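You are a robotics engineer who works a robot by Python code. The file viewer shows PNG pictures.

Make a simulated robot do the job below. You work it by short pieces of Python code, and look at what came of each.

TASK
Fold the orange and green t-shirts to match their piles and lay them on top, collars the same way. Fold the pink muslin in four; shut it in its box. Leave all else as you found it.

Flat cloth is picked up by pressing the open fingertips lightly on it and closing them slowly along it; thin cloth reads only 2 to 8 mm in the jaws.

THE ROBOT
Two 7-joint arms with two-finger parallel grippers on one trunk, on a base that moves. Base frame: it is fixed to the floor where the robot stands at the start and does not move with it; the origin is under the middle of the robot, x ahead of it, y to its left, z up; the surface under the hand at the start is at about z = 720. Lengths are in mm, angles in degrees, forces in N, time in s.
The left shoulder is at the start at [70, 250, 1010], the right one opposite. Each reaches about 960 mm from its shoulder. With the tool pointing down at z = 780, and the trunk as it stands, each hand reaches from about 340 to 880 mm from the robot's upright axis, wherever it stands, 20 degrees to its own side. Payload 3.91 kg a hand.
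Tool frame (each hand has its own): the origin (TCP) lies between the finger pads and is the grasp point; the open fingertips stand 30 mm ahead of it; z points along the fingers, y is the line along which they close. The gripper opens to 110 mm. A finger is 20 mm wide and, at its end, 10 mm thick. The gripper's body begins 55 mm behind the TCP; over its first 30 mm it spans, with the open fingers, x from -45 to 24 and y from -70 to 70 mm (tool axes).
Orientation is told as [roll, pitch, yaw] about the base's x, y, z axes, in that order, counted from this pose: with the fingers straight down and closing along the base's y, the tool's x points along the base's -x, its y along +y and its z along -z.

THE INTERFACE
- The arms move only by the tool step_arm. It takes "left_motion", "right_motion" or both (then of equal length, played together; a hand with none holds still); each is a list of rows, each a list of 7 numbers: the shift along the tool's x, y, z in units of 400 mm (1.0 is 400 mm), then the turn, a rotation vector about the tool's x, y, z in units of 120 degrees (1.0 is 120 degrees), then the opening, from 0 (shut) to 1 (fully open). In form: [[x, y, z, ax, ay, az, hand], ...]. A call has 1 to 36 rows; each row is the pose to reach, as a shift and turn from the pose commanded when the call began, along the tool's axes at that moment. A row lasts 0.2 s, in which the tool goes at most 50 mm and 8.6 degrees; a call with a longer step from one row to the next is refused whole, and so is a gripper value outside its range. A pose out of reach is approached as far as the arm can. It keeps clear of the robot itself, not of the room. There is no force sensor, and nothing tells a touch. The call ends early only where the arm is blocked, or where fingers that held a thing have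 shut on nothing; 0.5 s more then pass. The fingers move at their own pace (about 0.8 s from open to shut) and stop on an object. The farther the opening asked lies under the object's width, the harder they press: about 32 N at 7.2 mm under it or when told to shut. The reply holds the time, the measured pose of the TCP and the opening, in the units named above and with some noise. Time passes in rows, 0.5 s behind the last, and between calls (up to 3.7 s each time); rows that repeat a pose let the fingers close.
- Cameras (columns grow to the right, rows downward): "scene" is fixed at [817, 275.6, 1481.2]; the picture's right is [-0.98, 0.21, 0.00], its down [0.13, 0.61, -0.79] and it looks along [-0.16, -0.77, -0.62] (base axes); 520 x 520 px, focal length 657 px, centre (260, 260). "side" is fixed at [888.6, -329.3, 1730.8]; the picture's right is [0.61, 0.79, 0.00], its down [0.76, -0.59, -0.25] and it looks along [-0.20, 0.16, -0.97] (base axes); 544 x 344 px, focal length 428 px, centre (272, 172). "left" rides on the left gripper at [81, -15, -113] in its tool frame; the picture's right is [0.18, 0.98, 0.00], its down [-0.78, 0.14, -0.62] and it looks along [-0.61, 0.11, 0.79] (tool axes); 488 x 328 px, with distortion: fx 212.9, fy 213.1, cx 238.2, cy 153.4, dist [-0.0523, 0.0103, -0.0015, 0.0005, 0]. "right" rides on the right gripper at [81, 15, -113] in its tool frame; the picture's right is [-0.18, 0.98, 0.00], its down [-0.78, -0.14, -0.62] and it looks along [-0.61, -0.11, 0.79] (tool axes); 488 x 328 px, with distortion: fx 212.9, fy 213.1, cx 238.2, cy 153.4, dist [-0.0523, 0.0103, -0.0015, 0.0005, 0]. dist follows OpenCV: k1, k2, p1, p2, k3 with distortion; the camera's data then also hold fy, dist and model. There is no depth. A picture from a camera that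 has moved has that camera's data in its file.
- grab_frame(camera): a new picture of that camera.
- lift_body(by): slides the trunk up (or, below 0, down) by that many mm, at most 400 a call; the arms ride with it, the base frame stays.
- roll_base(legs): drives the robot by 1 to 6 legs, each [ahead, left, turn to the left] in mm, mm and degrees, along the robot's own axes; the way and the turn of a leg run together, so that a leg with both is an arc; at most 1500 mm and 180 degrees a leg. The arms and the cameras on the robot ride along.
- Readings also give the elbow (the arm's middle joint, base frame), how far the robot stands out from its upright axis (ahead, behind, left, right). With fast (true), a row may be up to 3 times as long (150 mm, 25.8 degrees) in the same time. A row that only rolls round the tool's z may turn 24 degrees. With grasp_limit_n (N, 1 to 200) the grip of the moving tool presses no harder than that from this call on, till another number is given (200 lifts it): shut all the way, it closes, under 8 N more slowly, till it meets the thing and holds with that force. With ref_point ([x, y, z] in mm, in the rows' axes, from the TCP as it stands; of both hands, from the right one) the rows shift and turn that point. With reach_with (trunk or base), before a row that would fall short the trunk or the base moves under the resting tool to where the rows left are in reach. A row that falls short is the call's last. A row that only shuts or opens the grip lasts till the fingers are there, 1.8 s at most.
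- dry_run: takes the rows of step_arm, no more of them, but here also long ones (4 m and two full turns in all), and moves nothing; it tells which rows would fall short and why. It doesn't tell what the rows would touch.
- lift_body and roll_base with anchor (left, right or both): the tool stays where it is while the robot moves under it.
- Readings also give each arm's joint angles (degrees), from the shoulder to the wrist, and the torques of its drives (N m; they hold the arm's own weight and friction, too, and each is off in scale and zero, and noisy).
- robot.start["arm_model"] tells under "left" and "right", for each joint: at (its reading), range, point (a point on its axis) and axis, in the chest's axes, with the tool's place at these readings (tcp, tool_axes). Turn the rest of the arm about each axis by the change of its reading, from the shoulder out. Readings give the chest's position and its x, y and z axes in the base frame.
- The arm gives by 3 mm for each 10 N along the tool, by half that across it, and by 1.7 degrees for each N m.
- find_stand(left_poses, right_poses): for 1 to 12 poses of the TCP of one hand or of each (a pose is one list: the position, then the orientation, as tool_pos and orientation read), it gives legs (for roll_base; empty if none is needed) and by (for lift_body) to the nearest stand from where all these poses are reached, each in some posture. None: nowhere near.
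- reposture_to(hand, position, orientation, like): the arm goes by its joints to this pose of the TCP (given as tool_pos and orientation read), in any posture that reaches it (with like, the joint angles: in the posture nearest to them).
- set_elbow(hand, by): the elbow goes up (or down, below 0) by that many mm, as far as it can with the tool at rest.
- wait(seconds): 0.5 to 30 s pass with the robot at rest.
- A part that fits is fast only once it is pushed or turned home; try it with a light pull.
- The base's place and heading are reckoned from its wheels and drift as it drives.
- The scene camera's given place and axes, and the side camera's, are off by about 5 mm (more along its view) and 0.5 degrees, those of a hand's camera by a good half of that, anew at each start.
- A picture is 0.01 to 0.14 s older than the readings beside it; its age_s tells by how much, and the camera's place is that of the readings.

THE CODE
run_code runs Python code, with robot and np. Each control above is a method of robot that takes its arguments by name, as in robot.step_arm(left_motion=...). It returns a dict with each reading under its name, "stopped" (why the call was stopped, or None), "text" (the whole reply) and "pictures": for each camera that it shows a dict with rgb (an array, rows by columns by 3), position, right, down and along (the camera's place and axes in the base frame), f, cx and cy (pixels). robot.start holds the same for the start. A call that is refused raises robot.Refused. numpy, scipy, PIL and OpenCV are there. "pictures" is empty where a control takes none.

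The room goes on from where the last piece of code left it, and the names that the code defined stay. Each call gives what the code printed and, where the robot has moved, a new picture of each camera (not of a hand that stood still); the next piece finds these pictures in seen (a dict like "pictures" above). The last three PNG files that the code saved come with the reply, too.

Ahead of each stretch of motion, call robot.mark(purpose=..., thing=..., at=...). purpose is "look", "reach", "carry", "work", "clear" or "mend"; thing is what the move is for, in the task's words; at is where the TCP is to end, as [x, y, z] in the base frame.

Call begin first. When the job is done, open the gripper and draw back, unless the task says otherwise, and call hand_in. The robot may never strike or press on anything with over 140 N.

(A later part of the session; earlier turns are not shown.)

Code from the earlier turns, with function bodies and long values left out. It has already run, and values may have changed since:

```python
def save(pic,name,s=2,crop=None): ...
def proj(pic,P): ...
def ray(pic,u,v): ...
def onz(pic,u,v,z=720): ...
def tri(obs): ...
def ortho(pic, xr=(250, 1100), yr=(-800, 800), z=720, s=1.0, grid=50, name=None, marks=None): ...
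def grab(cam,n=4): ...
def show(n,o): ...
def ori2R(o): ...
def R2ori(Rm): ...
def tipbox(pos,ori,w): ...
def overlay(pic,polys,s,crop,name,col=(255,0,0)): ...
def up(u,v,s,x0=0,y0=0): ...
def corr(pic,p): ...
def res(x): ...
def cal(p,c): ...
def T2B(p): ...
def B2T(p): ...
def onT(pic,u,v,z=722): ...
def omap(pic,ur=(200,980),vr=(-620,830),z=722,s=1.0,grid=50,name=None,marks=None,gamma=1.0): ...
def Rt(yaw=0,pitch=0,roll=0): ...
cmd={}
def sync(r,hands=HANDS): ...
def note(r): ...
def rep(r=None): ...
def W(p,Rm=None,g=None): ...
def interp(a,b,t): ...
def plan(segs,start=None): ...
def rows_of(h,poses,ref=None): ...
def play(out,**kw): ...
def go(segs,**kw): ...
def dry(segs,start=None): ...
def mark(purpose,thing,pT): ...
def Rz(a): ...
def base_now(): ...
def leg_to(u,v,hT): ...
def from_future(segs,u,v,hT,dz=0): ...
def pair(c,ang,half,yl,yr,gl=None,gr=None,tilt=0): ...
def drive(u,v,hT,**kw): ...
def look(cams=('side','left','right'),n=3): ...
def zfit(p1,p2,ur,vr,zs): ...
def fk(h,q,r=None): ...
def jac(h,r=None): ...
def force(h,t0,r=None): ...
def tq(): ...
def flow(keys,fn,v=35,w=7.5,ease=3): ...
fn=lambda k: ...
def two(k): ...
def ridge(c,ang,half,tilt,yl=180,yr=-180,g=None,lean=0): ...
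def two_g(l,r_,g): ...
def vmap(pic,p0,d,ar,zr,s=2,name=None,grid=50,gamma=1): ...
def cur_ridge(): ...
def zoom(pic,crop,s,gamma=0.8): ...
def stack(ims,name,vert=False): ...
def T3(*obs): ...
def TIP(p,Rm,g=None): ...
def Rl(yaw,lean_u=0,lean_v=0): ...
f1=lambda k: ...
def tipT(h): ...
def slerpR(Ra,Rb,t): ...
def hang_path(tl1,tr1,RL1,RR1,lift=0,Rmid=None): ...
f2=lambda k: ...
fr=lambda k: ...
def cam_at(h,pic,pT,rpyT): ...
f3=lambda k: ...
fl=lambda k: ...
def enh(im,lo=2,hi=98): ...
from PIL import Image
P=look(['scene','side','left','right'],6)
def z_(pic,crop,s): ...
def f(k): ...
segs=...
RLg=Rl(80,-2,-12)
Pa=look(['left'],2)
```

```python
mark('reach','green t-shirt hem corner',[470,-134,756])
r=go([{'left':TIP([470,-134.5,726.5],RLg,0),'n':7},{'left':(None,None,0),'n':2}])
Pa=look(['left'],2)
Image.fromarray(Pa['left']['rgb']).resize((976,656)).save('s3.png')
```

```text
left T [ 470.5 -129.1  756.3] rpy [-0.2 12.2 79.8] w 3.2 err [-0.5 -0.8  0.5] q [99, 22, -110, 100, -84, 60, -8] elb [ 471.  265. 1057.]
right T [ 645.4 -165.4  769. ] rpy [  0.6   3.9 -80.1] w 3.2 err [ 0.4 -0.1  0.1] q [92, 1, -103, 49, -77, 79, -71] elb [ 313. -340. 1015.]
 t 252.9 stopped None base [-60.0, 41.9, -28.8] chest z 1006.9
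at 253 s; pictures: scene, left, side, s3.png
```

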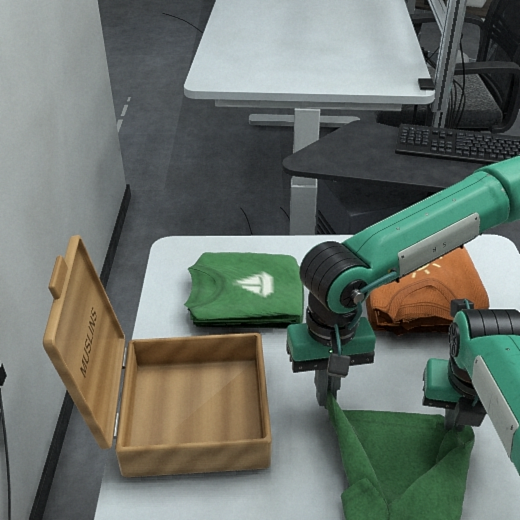

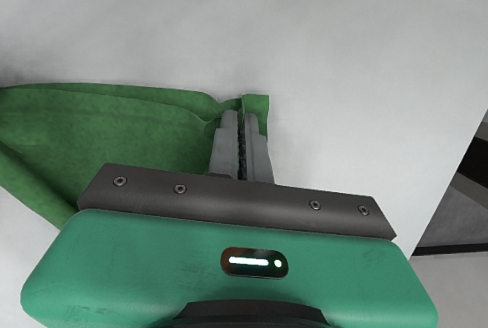

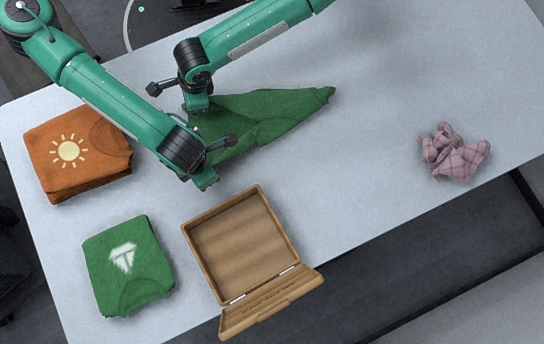

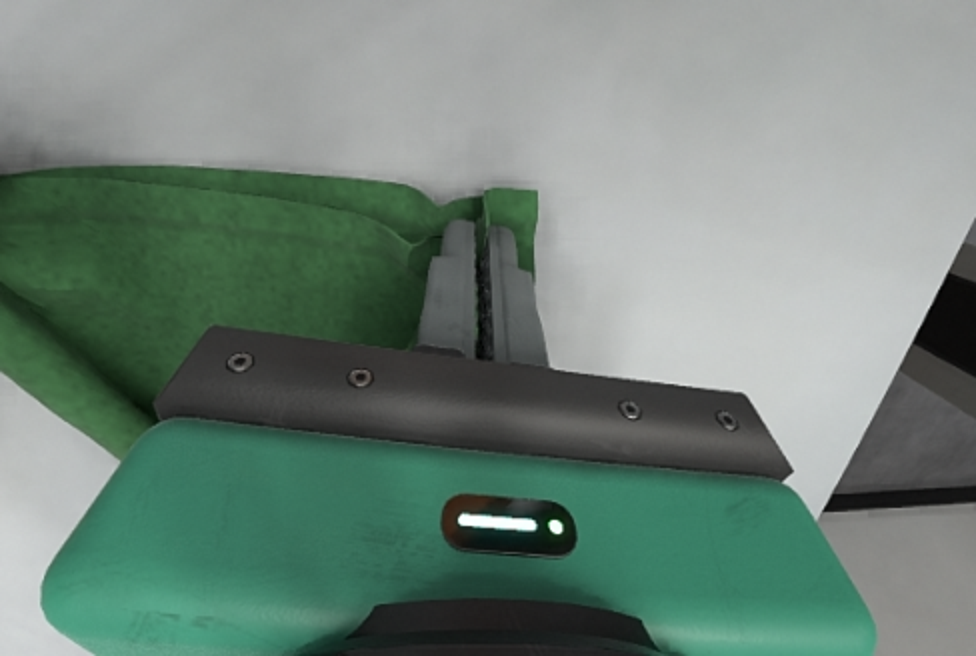

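```python
for (cu,cv,z,ln) in [(560,100,1190,35),(560,100,1190,50),(600,100,1190,50),(520,100,1190,35)]:
    fn=hang_path([cu,cv+127,z],[cu,cv-127,z],Rl(40,ln,-15),Rl(-215,ln,15))
    segs=flow([[0],[1]],fn,v=35,w=7.5)
    print(cu,cv,z,ln); dry(segs)
```

```text
560 100 1190 35
22 rows: every row is in reach
560 100 1190 50
23 rows: every row is in reach
600 100 1190 50
23 rows: every row is in reach
520 100 1190 35
22 rows: every row is in reach
at 253 s; pictures: scene, side
```

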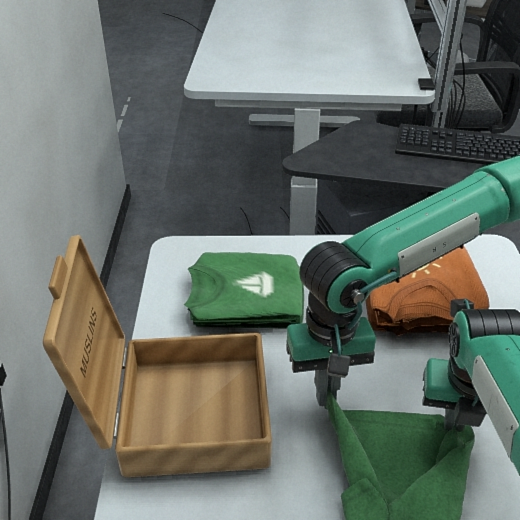

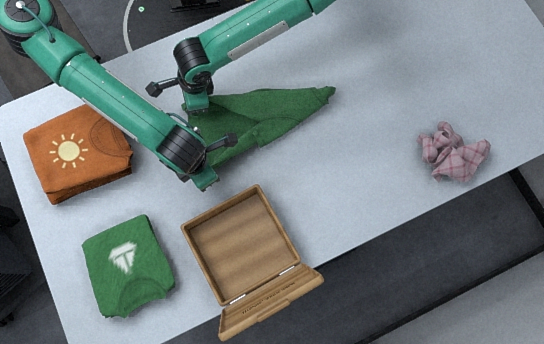

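```python
ok=None
for (cu,cv,z,ln) in [(680,110,1185,50),(650,110,1185,50),(620,110,1185,45)]:
    fn=hang_path([cu,cv+122,z],[cu,cv-122,z],Rl(40,ln,-12),Rl(-215,ln,12),lift=40)
    segs=flow([[0],[1]],fn,v=32,w=7.5)
    print(cu,cv,z,ln); r=dry(segs)
    if 'every row' in r['text']: ok=(cu,cv,z,ln); break
if ok:
    mark('work','green t-shirt',[cu-20,cv,z+20])
    r=go(segs)
```

```text
680 110 1185 50
24 rows: every row is in reach
left T [ 656.4  234.5 1204.5] rpy [-45.6 -26.1  56.3] w 3.2 err [-0.6 -1.5  0.6] q [137, 61, -103, 98, -98, 78, -82] elb [ 313.  530. 1160.]
right T [ 657.1  -11.5 1203.6] rpy [-43.9  29.4 127.5] w 4.4 err [ 0.   4.5 -0.3] q [131, -3, -105, 60, -78, 55, 92] elb [ 231. -280. 1265.]
 t 258.2 stopped None base [-60.0, 41.9, -28.8] chest z 1008.8
at 258 s; pictures: scene, right, left, side
```

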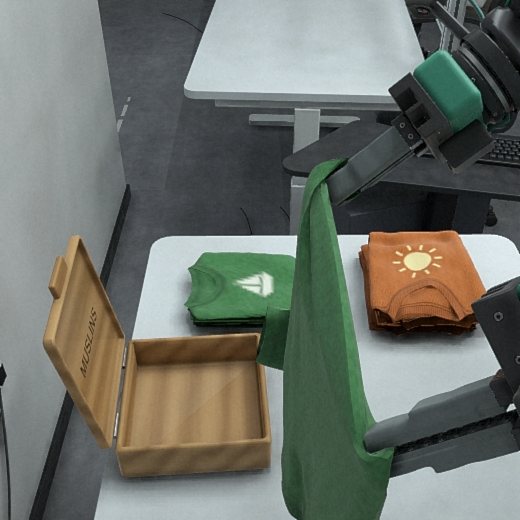

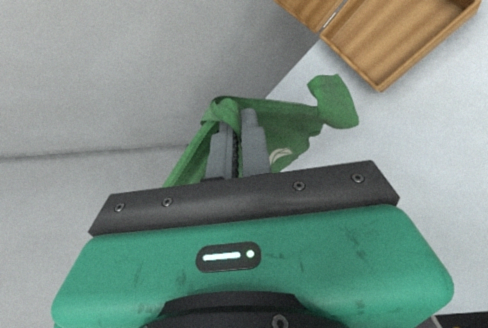

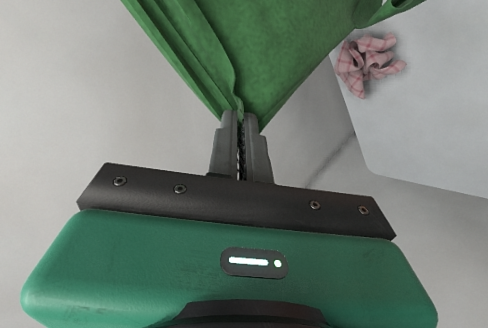

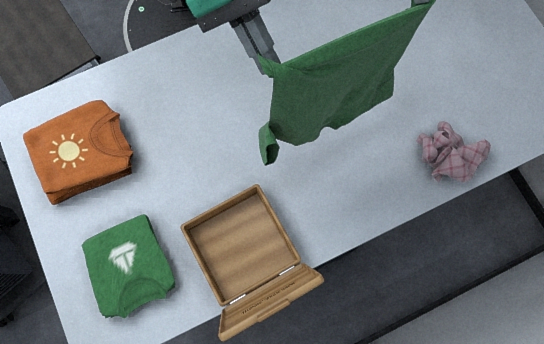

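```python
P=look(['scene','side','left','right'],4)
Image.fromarray(P['side']['rgb'][0:200,200:470]).resize((1350,1000),Image.BICUBIC).save('s1.png')
Image.fromarray(P['right']['rgb'][50:220,140:380]).resize((1200,850),Image.BICUBIC).save('s2.png')
Image.fromarray(P['left']['rgb'][0:170,100:440]).resize((1360,680),Image.BICUBIC).save('s3.png')
```

```text
at 260 s; pictures: s1.png, s2.png, s3.png
```

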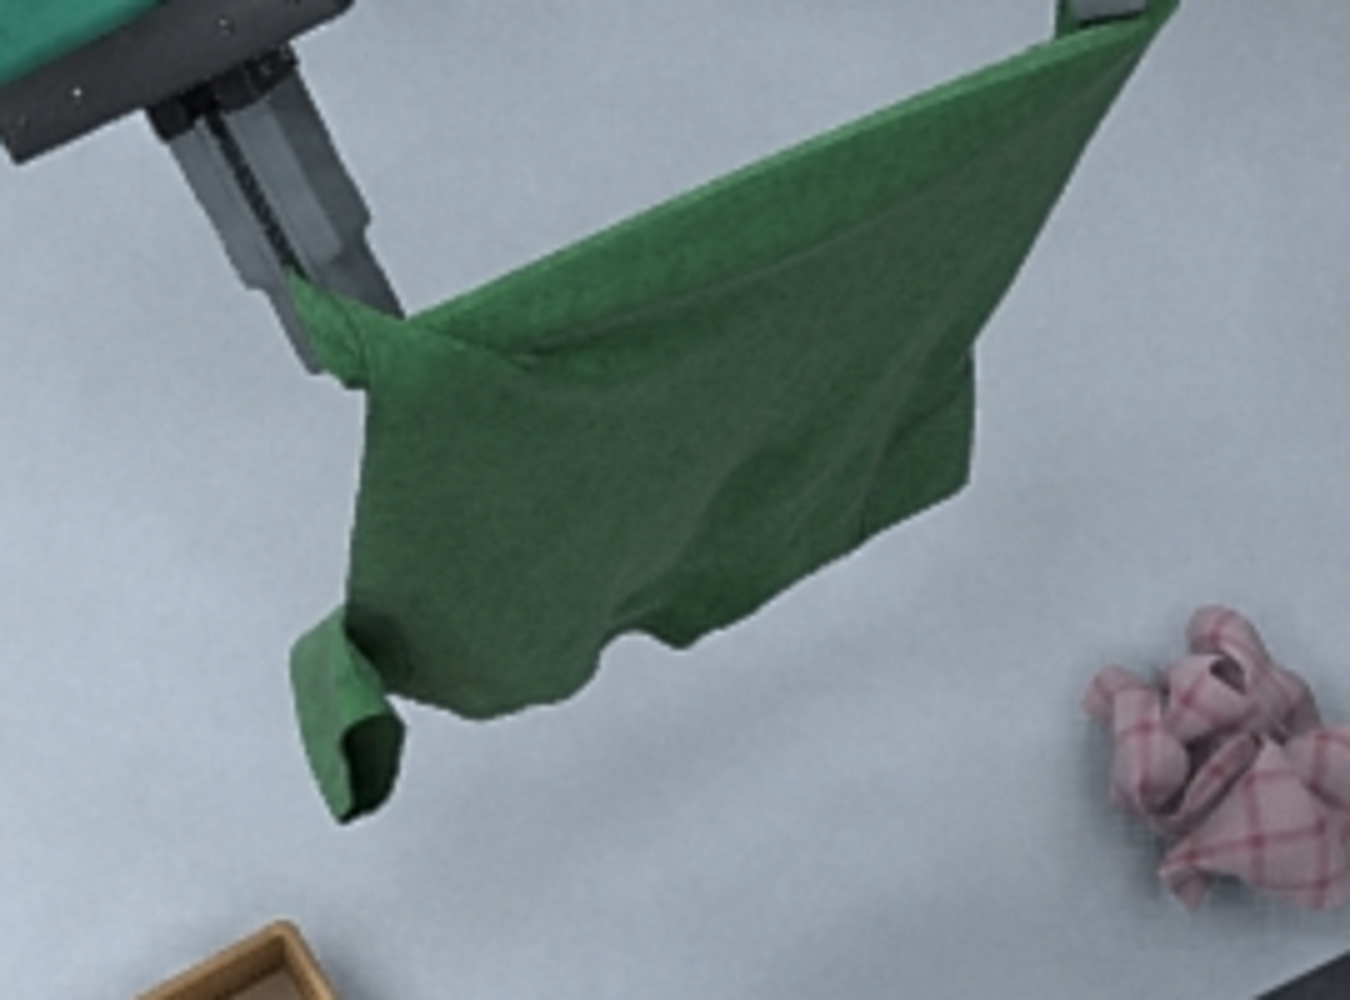

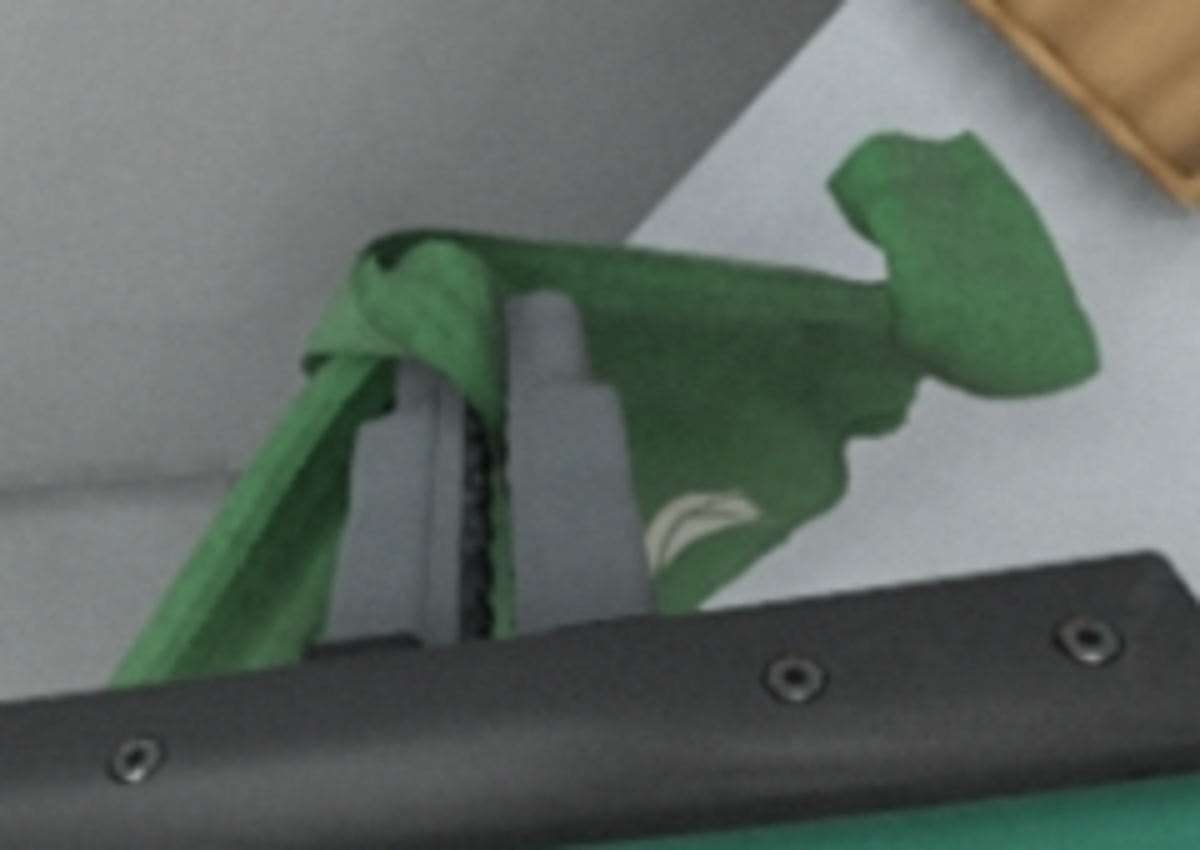

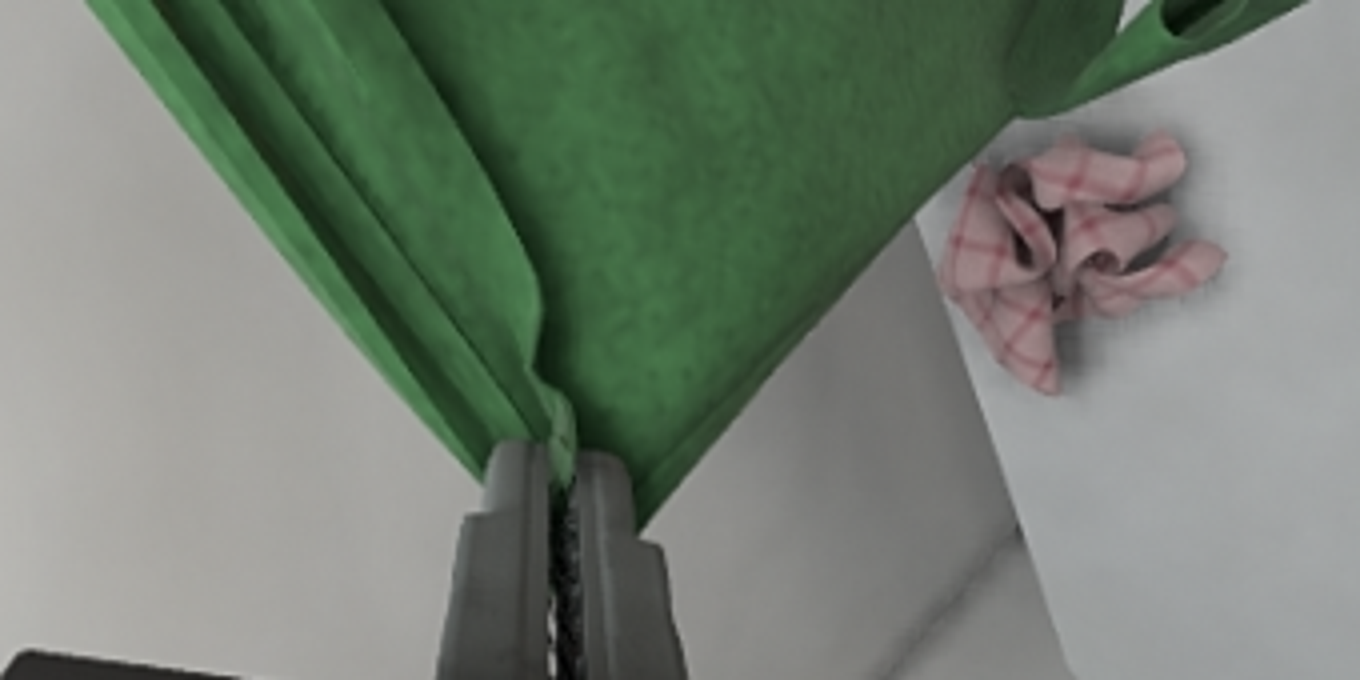

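```python
vmap(P['side'],[682,0],[0,1],(-120,320),(720,1230),s=2,name='m.png')
print(T3((P['side'],200+345/5,820/5),(P['right'],140+970/5,50+132/5)))
print(T3((P['side'],200+480/5,718/5),(P['right'],140+900/5,50+425/5)))
def lay_fn(k):
    u,v,z,half,yl,yr,ll,lr,li=k
    return {'left':TIP([u,v+half,z],Rl(yl,ll,-li)),'right':TIP([u,v-half,z],Rl(yr,lr,li))}
K0=[680,110,1185,122,40,-215,50,50,12]
K1=[520,110,1175,118,80,-260,25,25,18]
K2=[310,110,1140,122,115,-285,5,5,22]
s1=flow([K0,K1,K2],lay_fn,v=32,w=7.5)
dry(s1)
s2=flow([K2,[370,110,1080,124,125,-290,5,5,20],[540,110,895,124,135,-295,5,10,15],[695,110,735,124,140,-298,0,15,12]],lay_fn,v=28,w=7.5)
dry(s1+s2)
```

```text
(array([740.5, -50.1, 967.3]), array([2., 2.]))
(array([701.7,  36. , 889. ]), array([11., 11.]))
17 rows: every row is in reach
40 rows: every row is in reach
at 260 s; pictures: scene, side, m.png
```

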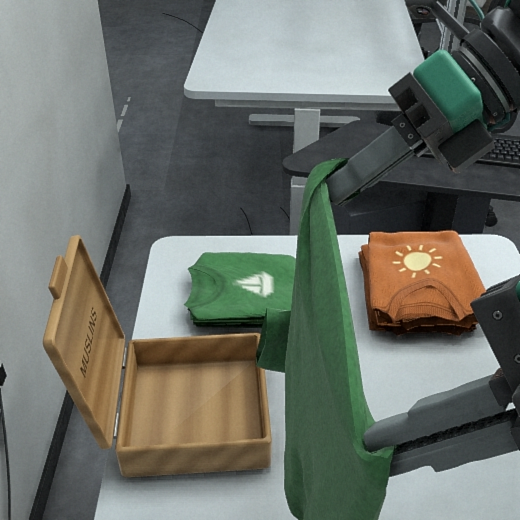

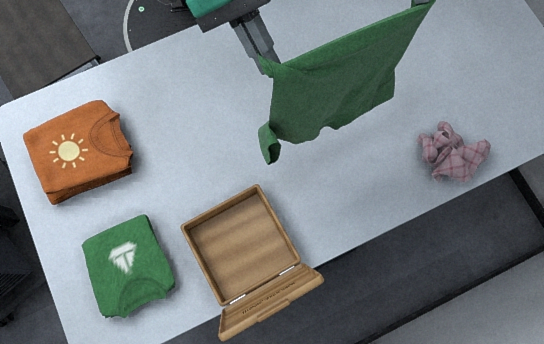

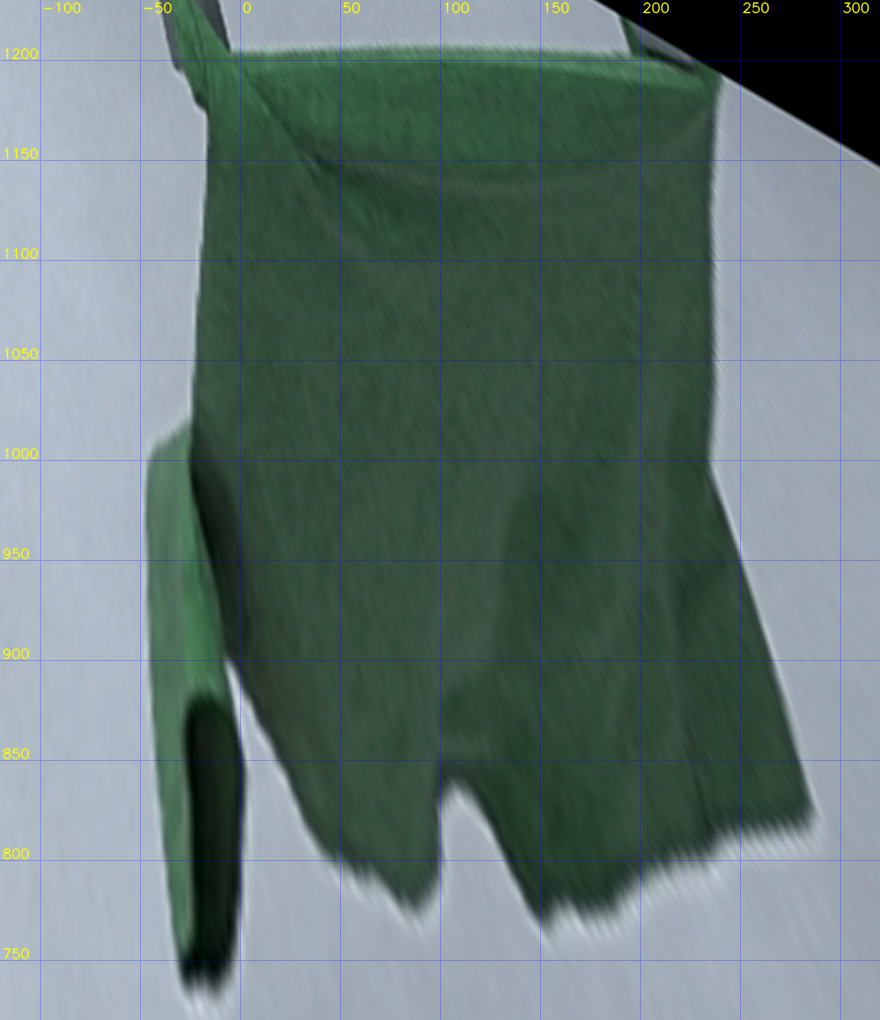

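```python
K1=[540,110,1178,116,78,-258,28,28,18]
K2=[300,110,1135,119,115,-285,5,5,22]
s1=flow([K0,K1,K2],lay_fn,v=30,w=7.5)
mark('work','green t-shirt',[300,110,1165])
r=go(s1)
P=look(['scene','side','left','right'],3)
vmap(P['side'],[300,0],[0,1],(-160,380),(700,1230),s=1.6,name='m.png')
```

```text
left T [ 297.3  238.8 1162.2] rpy [  5.2  22.4 116.8] w 3.2 err [-0.  -1.4 -0.5] q [155, 77, -93, 125, -38, 103, 18] elb [ 233.  600. 1111.]
right T [ 298.   -19.  1162.7] rpy [  1.3 -23.   73.5] w 3.5 err [ 0.6  1.2 -0. ] q [146, 21, -99, 105, -31, 68, 168] elb [  95. -414. 1323.]
 t 263.8 stopped None base [-60.0, 41.9, -28.8] chest z 1009.3
at 268 s; pictures: scene, right, left, side, m.png
```

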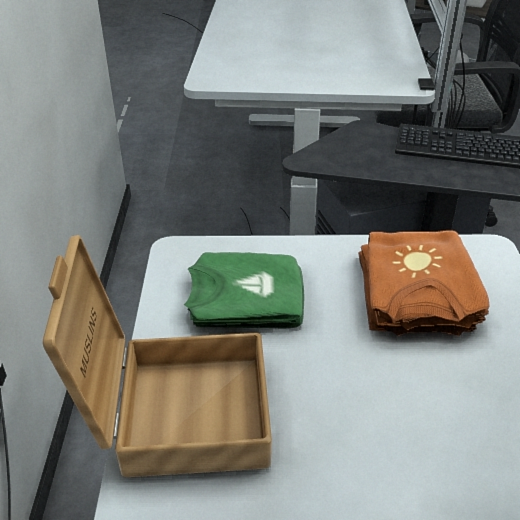

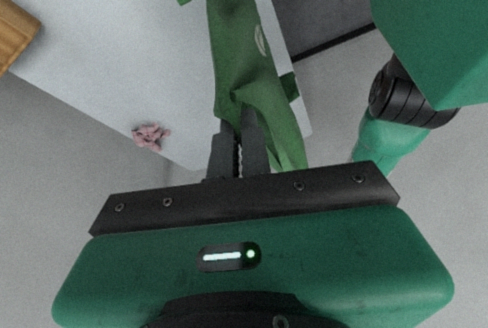

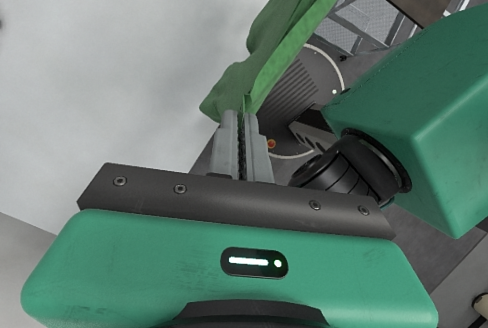

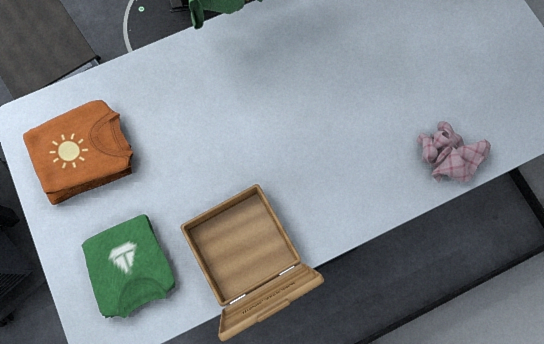

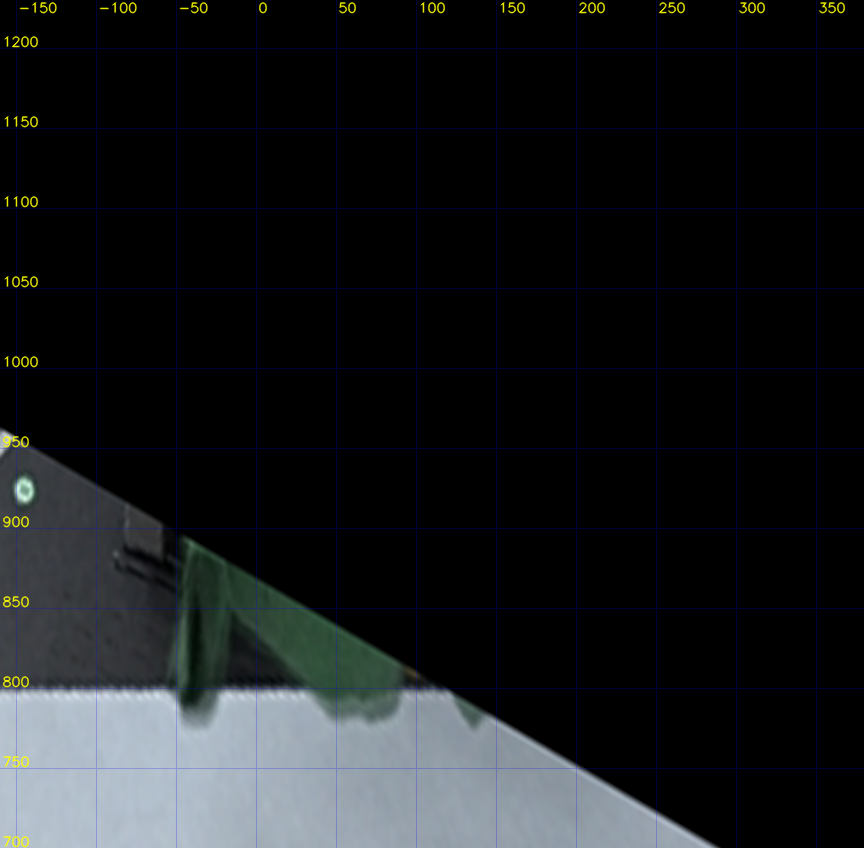

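```python
Image.fromarray(P['right']['rgb'][0:190,150:350]).resize((1000,950),Image.BICUBIC).save('s2.png')
Image.fromarray(P['left']['rgb'][0:190,170:370]).resize((1000,950),Image.BICUBIC).save('s3.png')
print(tipT('left'),tipT('right'))
```

```text
[ 300.  229. 1135.] [ 300.   -9. 1135.]
at 268 s; pictures: s2.png, s3.png
```

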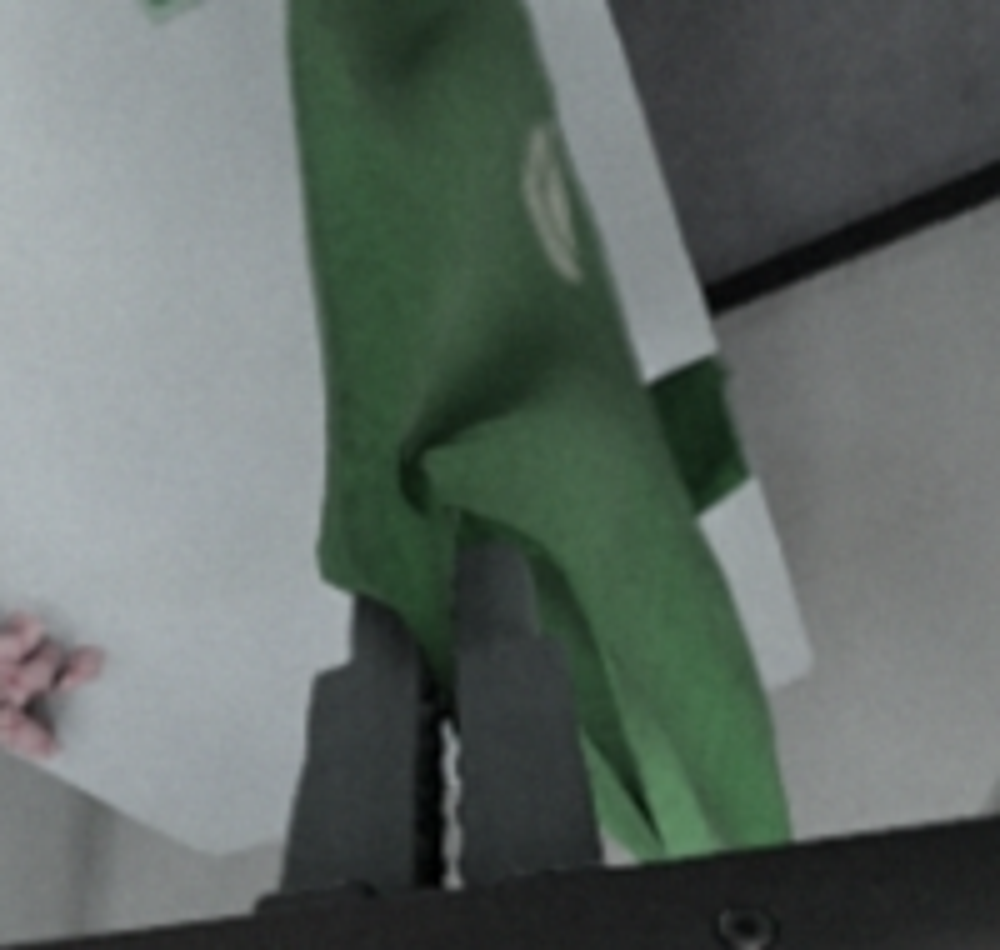

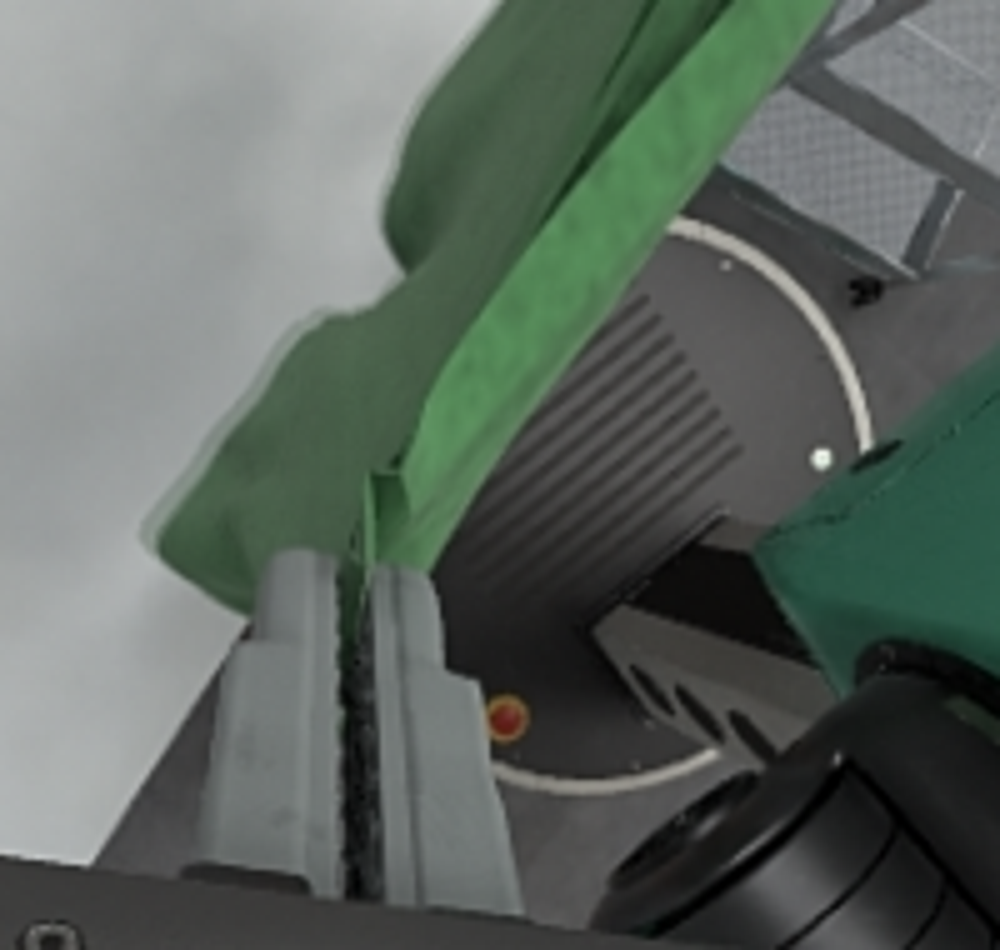

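```python
s2=flow([K2,[312,110,1082,120,117,-284,5,5,22],[370,110,1037,121,122,-285,5,5,22],[540,110,882,122,135,-292,5,10,20],[700,110,734,123,142,-300,0,15,16]],lay_fn,v=26,w=7.5)
r=dry(s2)
if 'every row' in r['text']:
    mark('work','green t-shirt',[700,110,764])
    r=go(s2)
    P=look(['scene','side','left','right'],3)
    omap(P['side'],(240,780),(-180,400),s=2,name='m.png')
```

```text
26 rows: every row is in reach
left T [700.  239.  763.5] rpy [ 13.2  10.2 143. ] w 3.2 err [ 0.  -2.3  0.7] q [102, 56, -118, 78, -64, 65, -8] elb [ 394.  483. 1049.]
right T [691.8 -16.2 762.5] rpy [ -4.5 -21.7  58.8] w 3.7 err [-0.4  4.8  0.6] q [97, -14, -125, 42, -49, 50, 150] elb [ 326. -238. 1047.]
 t 273.7 stopped None base [-60.0, 41.9, -28.8] chest z 1008.3
at 274 s; pictures: scene, right, left, side, m.png
```

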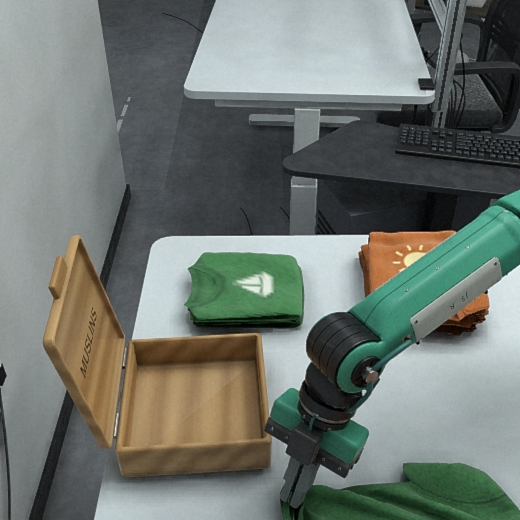

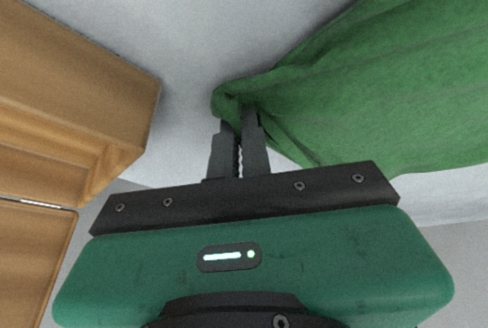

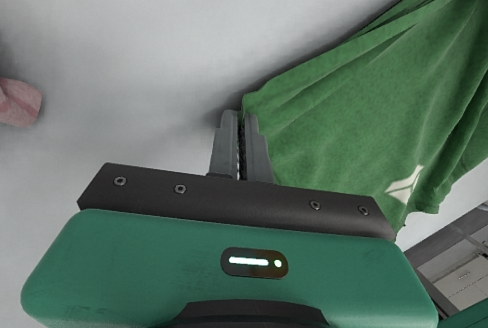

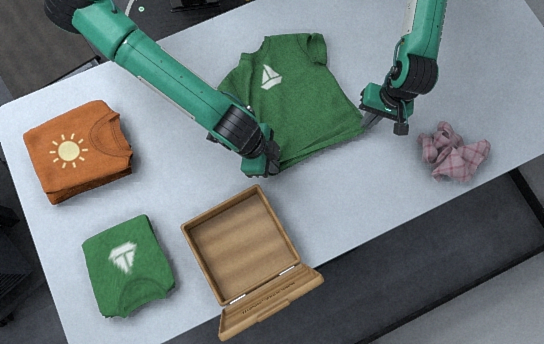

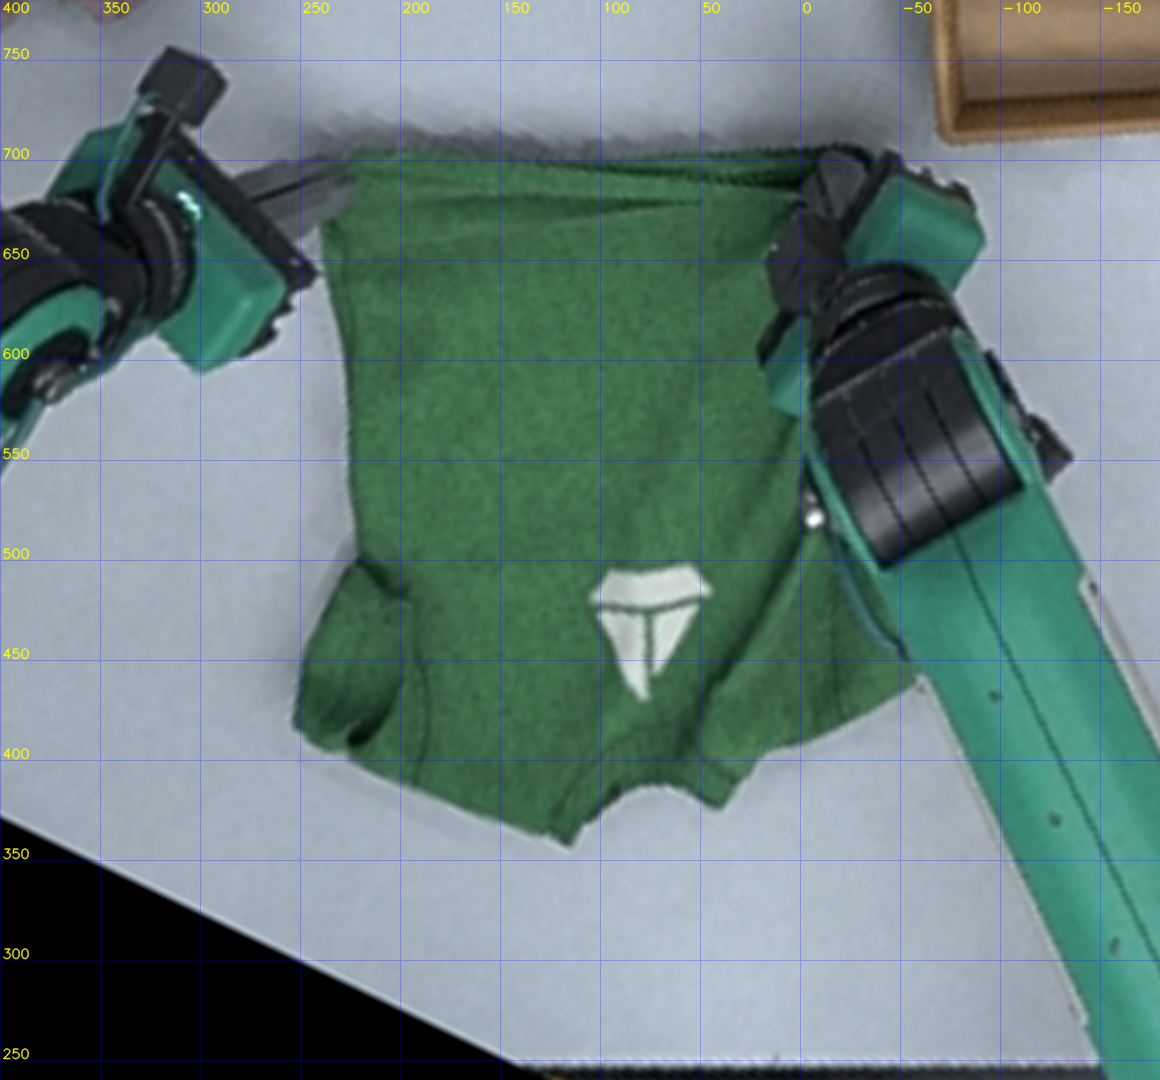

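```python
RL_=cmd['left'][1]; RR_=cmd['right'][1]
mark('clear','green t-shirt',[715,240,800])
segs=[{'left':TIP([701,231,733],RL_,14),'right':TIP([701,-11,733],RR_,14),'n':2},
      {'left':TIP([704,235,734],RL_,28),'right':TIP([703,-14,734],RR_,28),'n':2},
      {'left':TIP([710,242,745],RL_,38),'right':TIP([706,-20,748],RR_,36),'n':2},
      {'left':TIP([714,246,775],RL_,42),'right':TIP([704,-22,780],RR_,42),'n':2}]
r=go(segs)
Pa=look(['left','right'],1)
def f(k):
    return {'left':TIP(k[0:3],Rl(k[3],0,k[4]),42),'right':TIP(k[5:8],Rl(k[8],k[9],k[10]),42)}
segs=flow([[714,246,775,142,-16,704,-22,780,-300,15,16],[710,240,805,155,-10,640,-25,830,-275,12,12],[695,215,815,180,0,350,20,830,-180,0,0]],f,v=40,w=8)
r=dry(segs)
mark('reach','green t-shirt shoulder and hem',[350,20,860])
r=go(segs)
P=look(['scene','side','left','right'],3)
a=omap(P['side'],(300,760),(-160,330),s=2.2,name='m.png')
Image.fromarray(enh(a)).save('m2.png')
```

```text
left T [714.3 254.1 803.9] rpy [ 12.7   9.6 143.2] w 42.1 err [ 0.3 -0.2  0.1] q [106, 55, -118, 74, -63, 70, -10] elb [ 392.  482. 1065.]
right T [697.1 -29.5 807.8] rpy [ -4.9 -21.   58.8] w 41.6 err [ 0.8  0.5 -0.1] q [101, -13, -124, 42, -48, 54, 149] elb [ 322. -245. 1072.]
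 t 275.8 stopped None base [-60.0, 41.9, -28.8] chest z 1008.6
19 rows: every row is in reach
left T [695.2 214.7 844.9] rpy [ 1.000e-01 -1.000e-01  1.799e+02] w 42.1 err [ 0.2 -0.3 -0.1] q [113, 48, -123, 79, -72, 78, 42] elb [ 408.  444. 1108.]
right T [350.1  20.4 859.9] rpy [ 2.000e-01 -1.000e-01  1.799e+02] w 41.6 err [ 0.1  0.4 -0.1] q [119, -1, -109, 107, -65, 66, 80] elb [ 271. -312. 1198.]
 t 280.0 stopped None base [-60.0, 41.9, -28.8] chest z 1008.4
at 280 s; pictures: scene, right, left, side, m.png, m2.png
```

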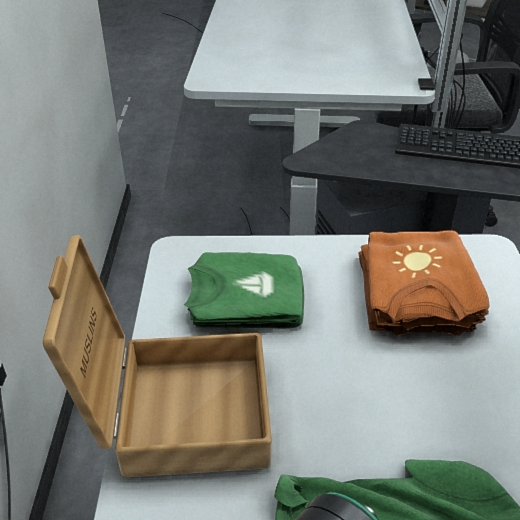

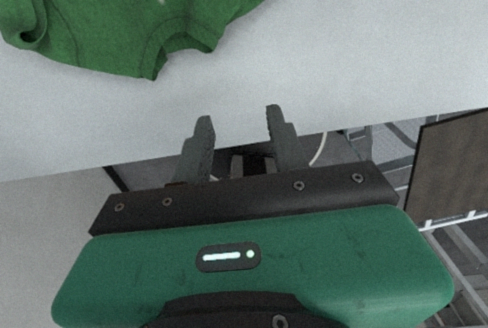

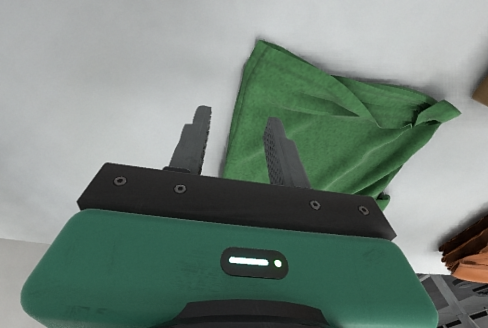

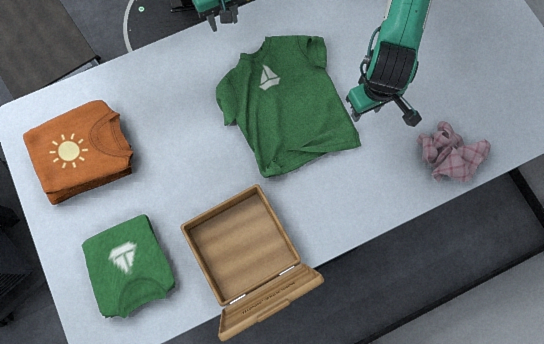

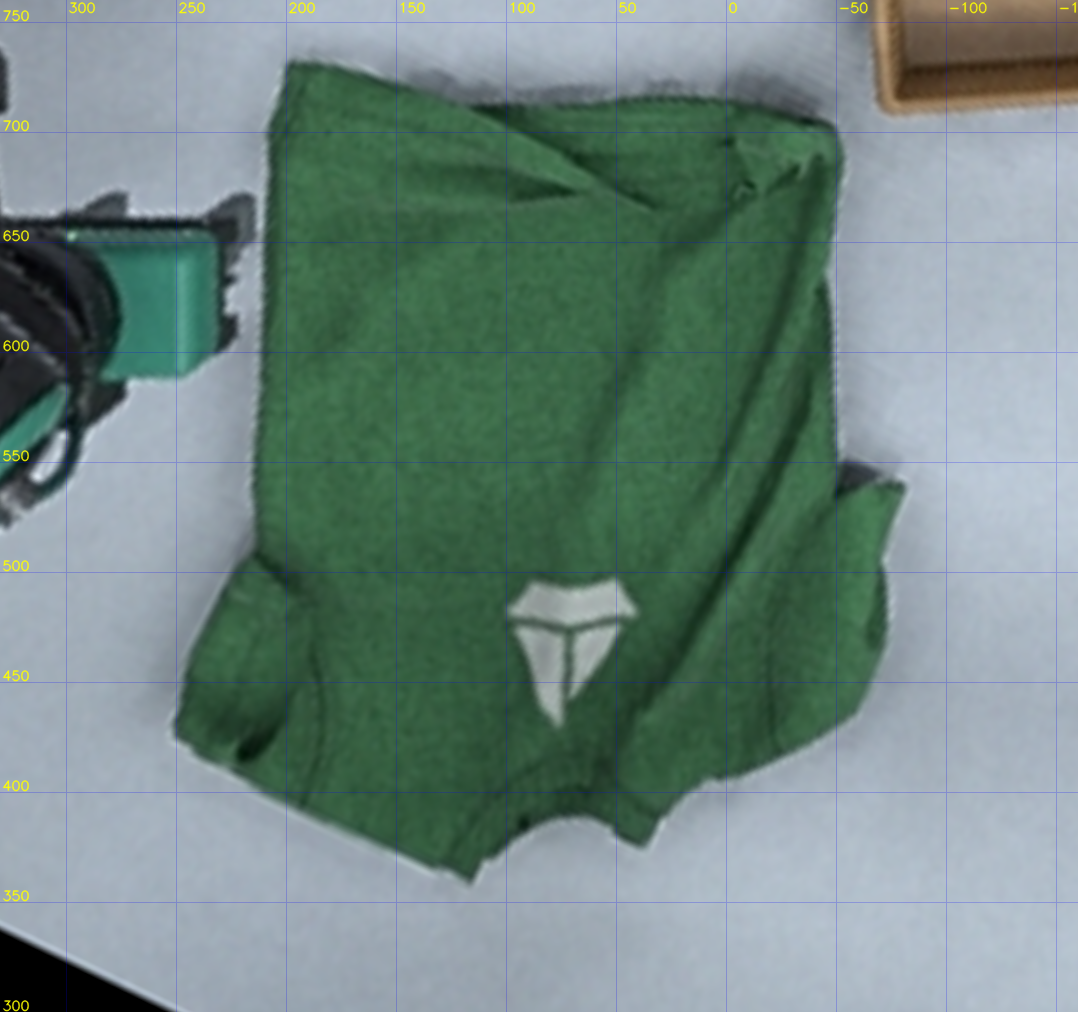

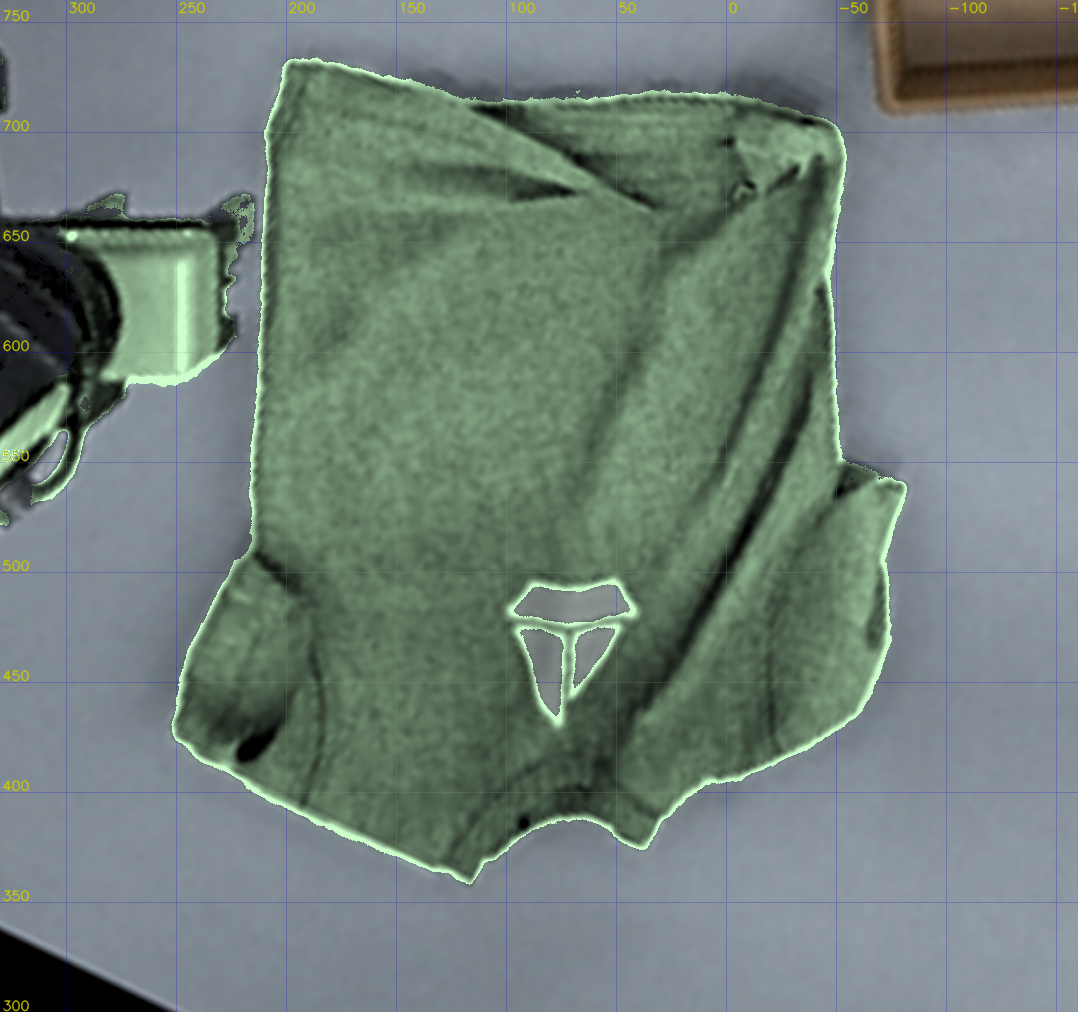

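```python
a=enh(omap(P['left'],(600,770),(-70,240),z=724,s=4,grid=20))
Image.fromarray(a).save('m.png')
b=enh(omap(P['right'],(330,470),(-70,270),z=724,s=4,grid=20))
Image.fromarray(b).save('m2.png')
c=enh(omap(P['side'],(640,890),(-520,-310),z=748,s=4,grid=20))
Image.fromarray(c).save('m3.png')
```

```text
at 280 s; pictures: m.png, m2.png, m3.png
```

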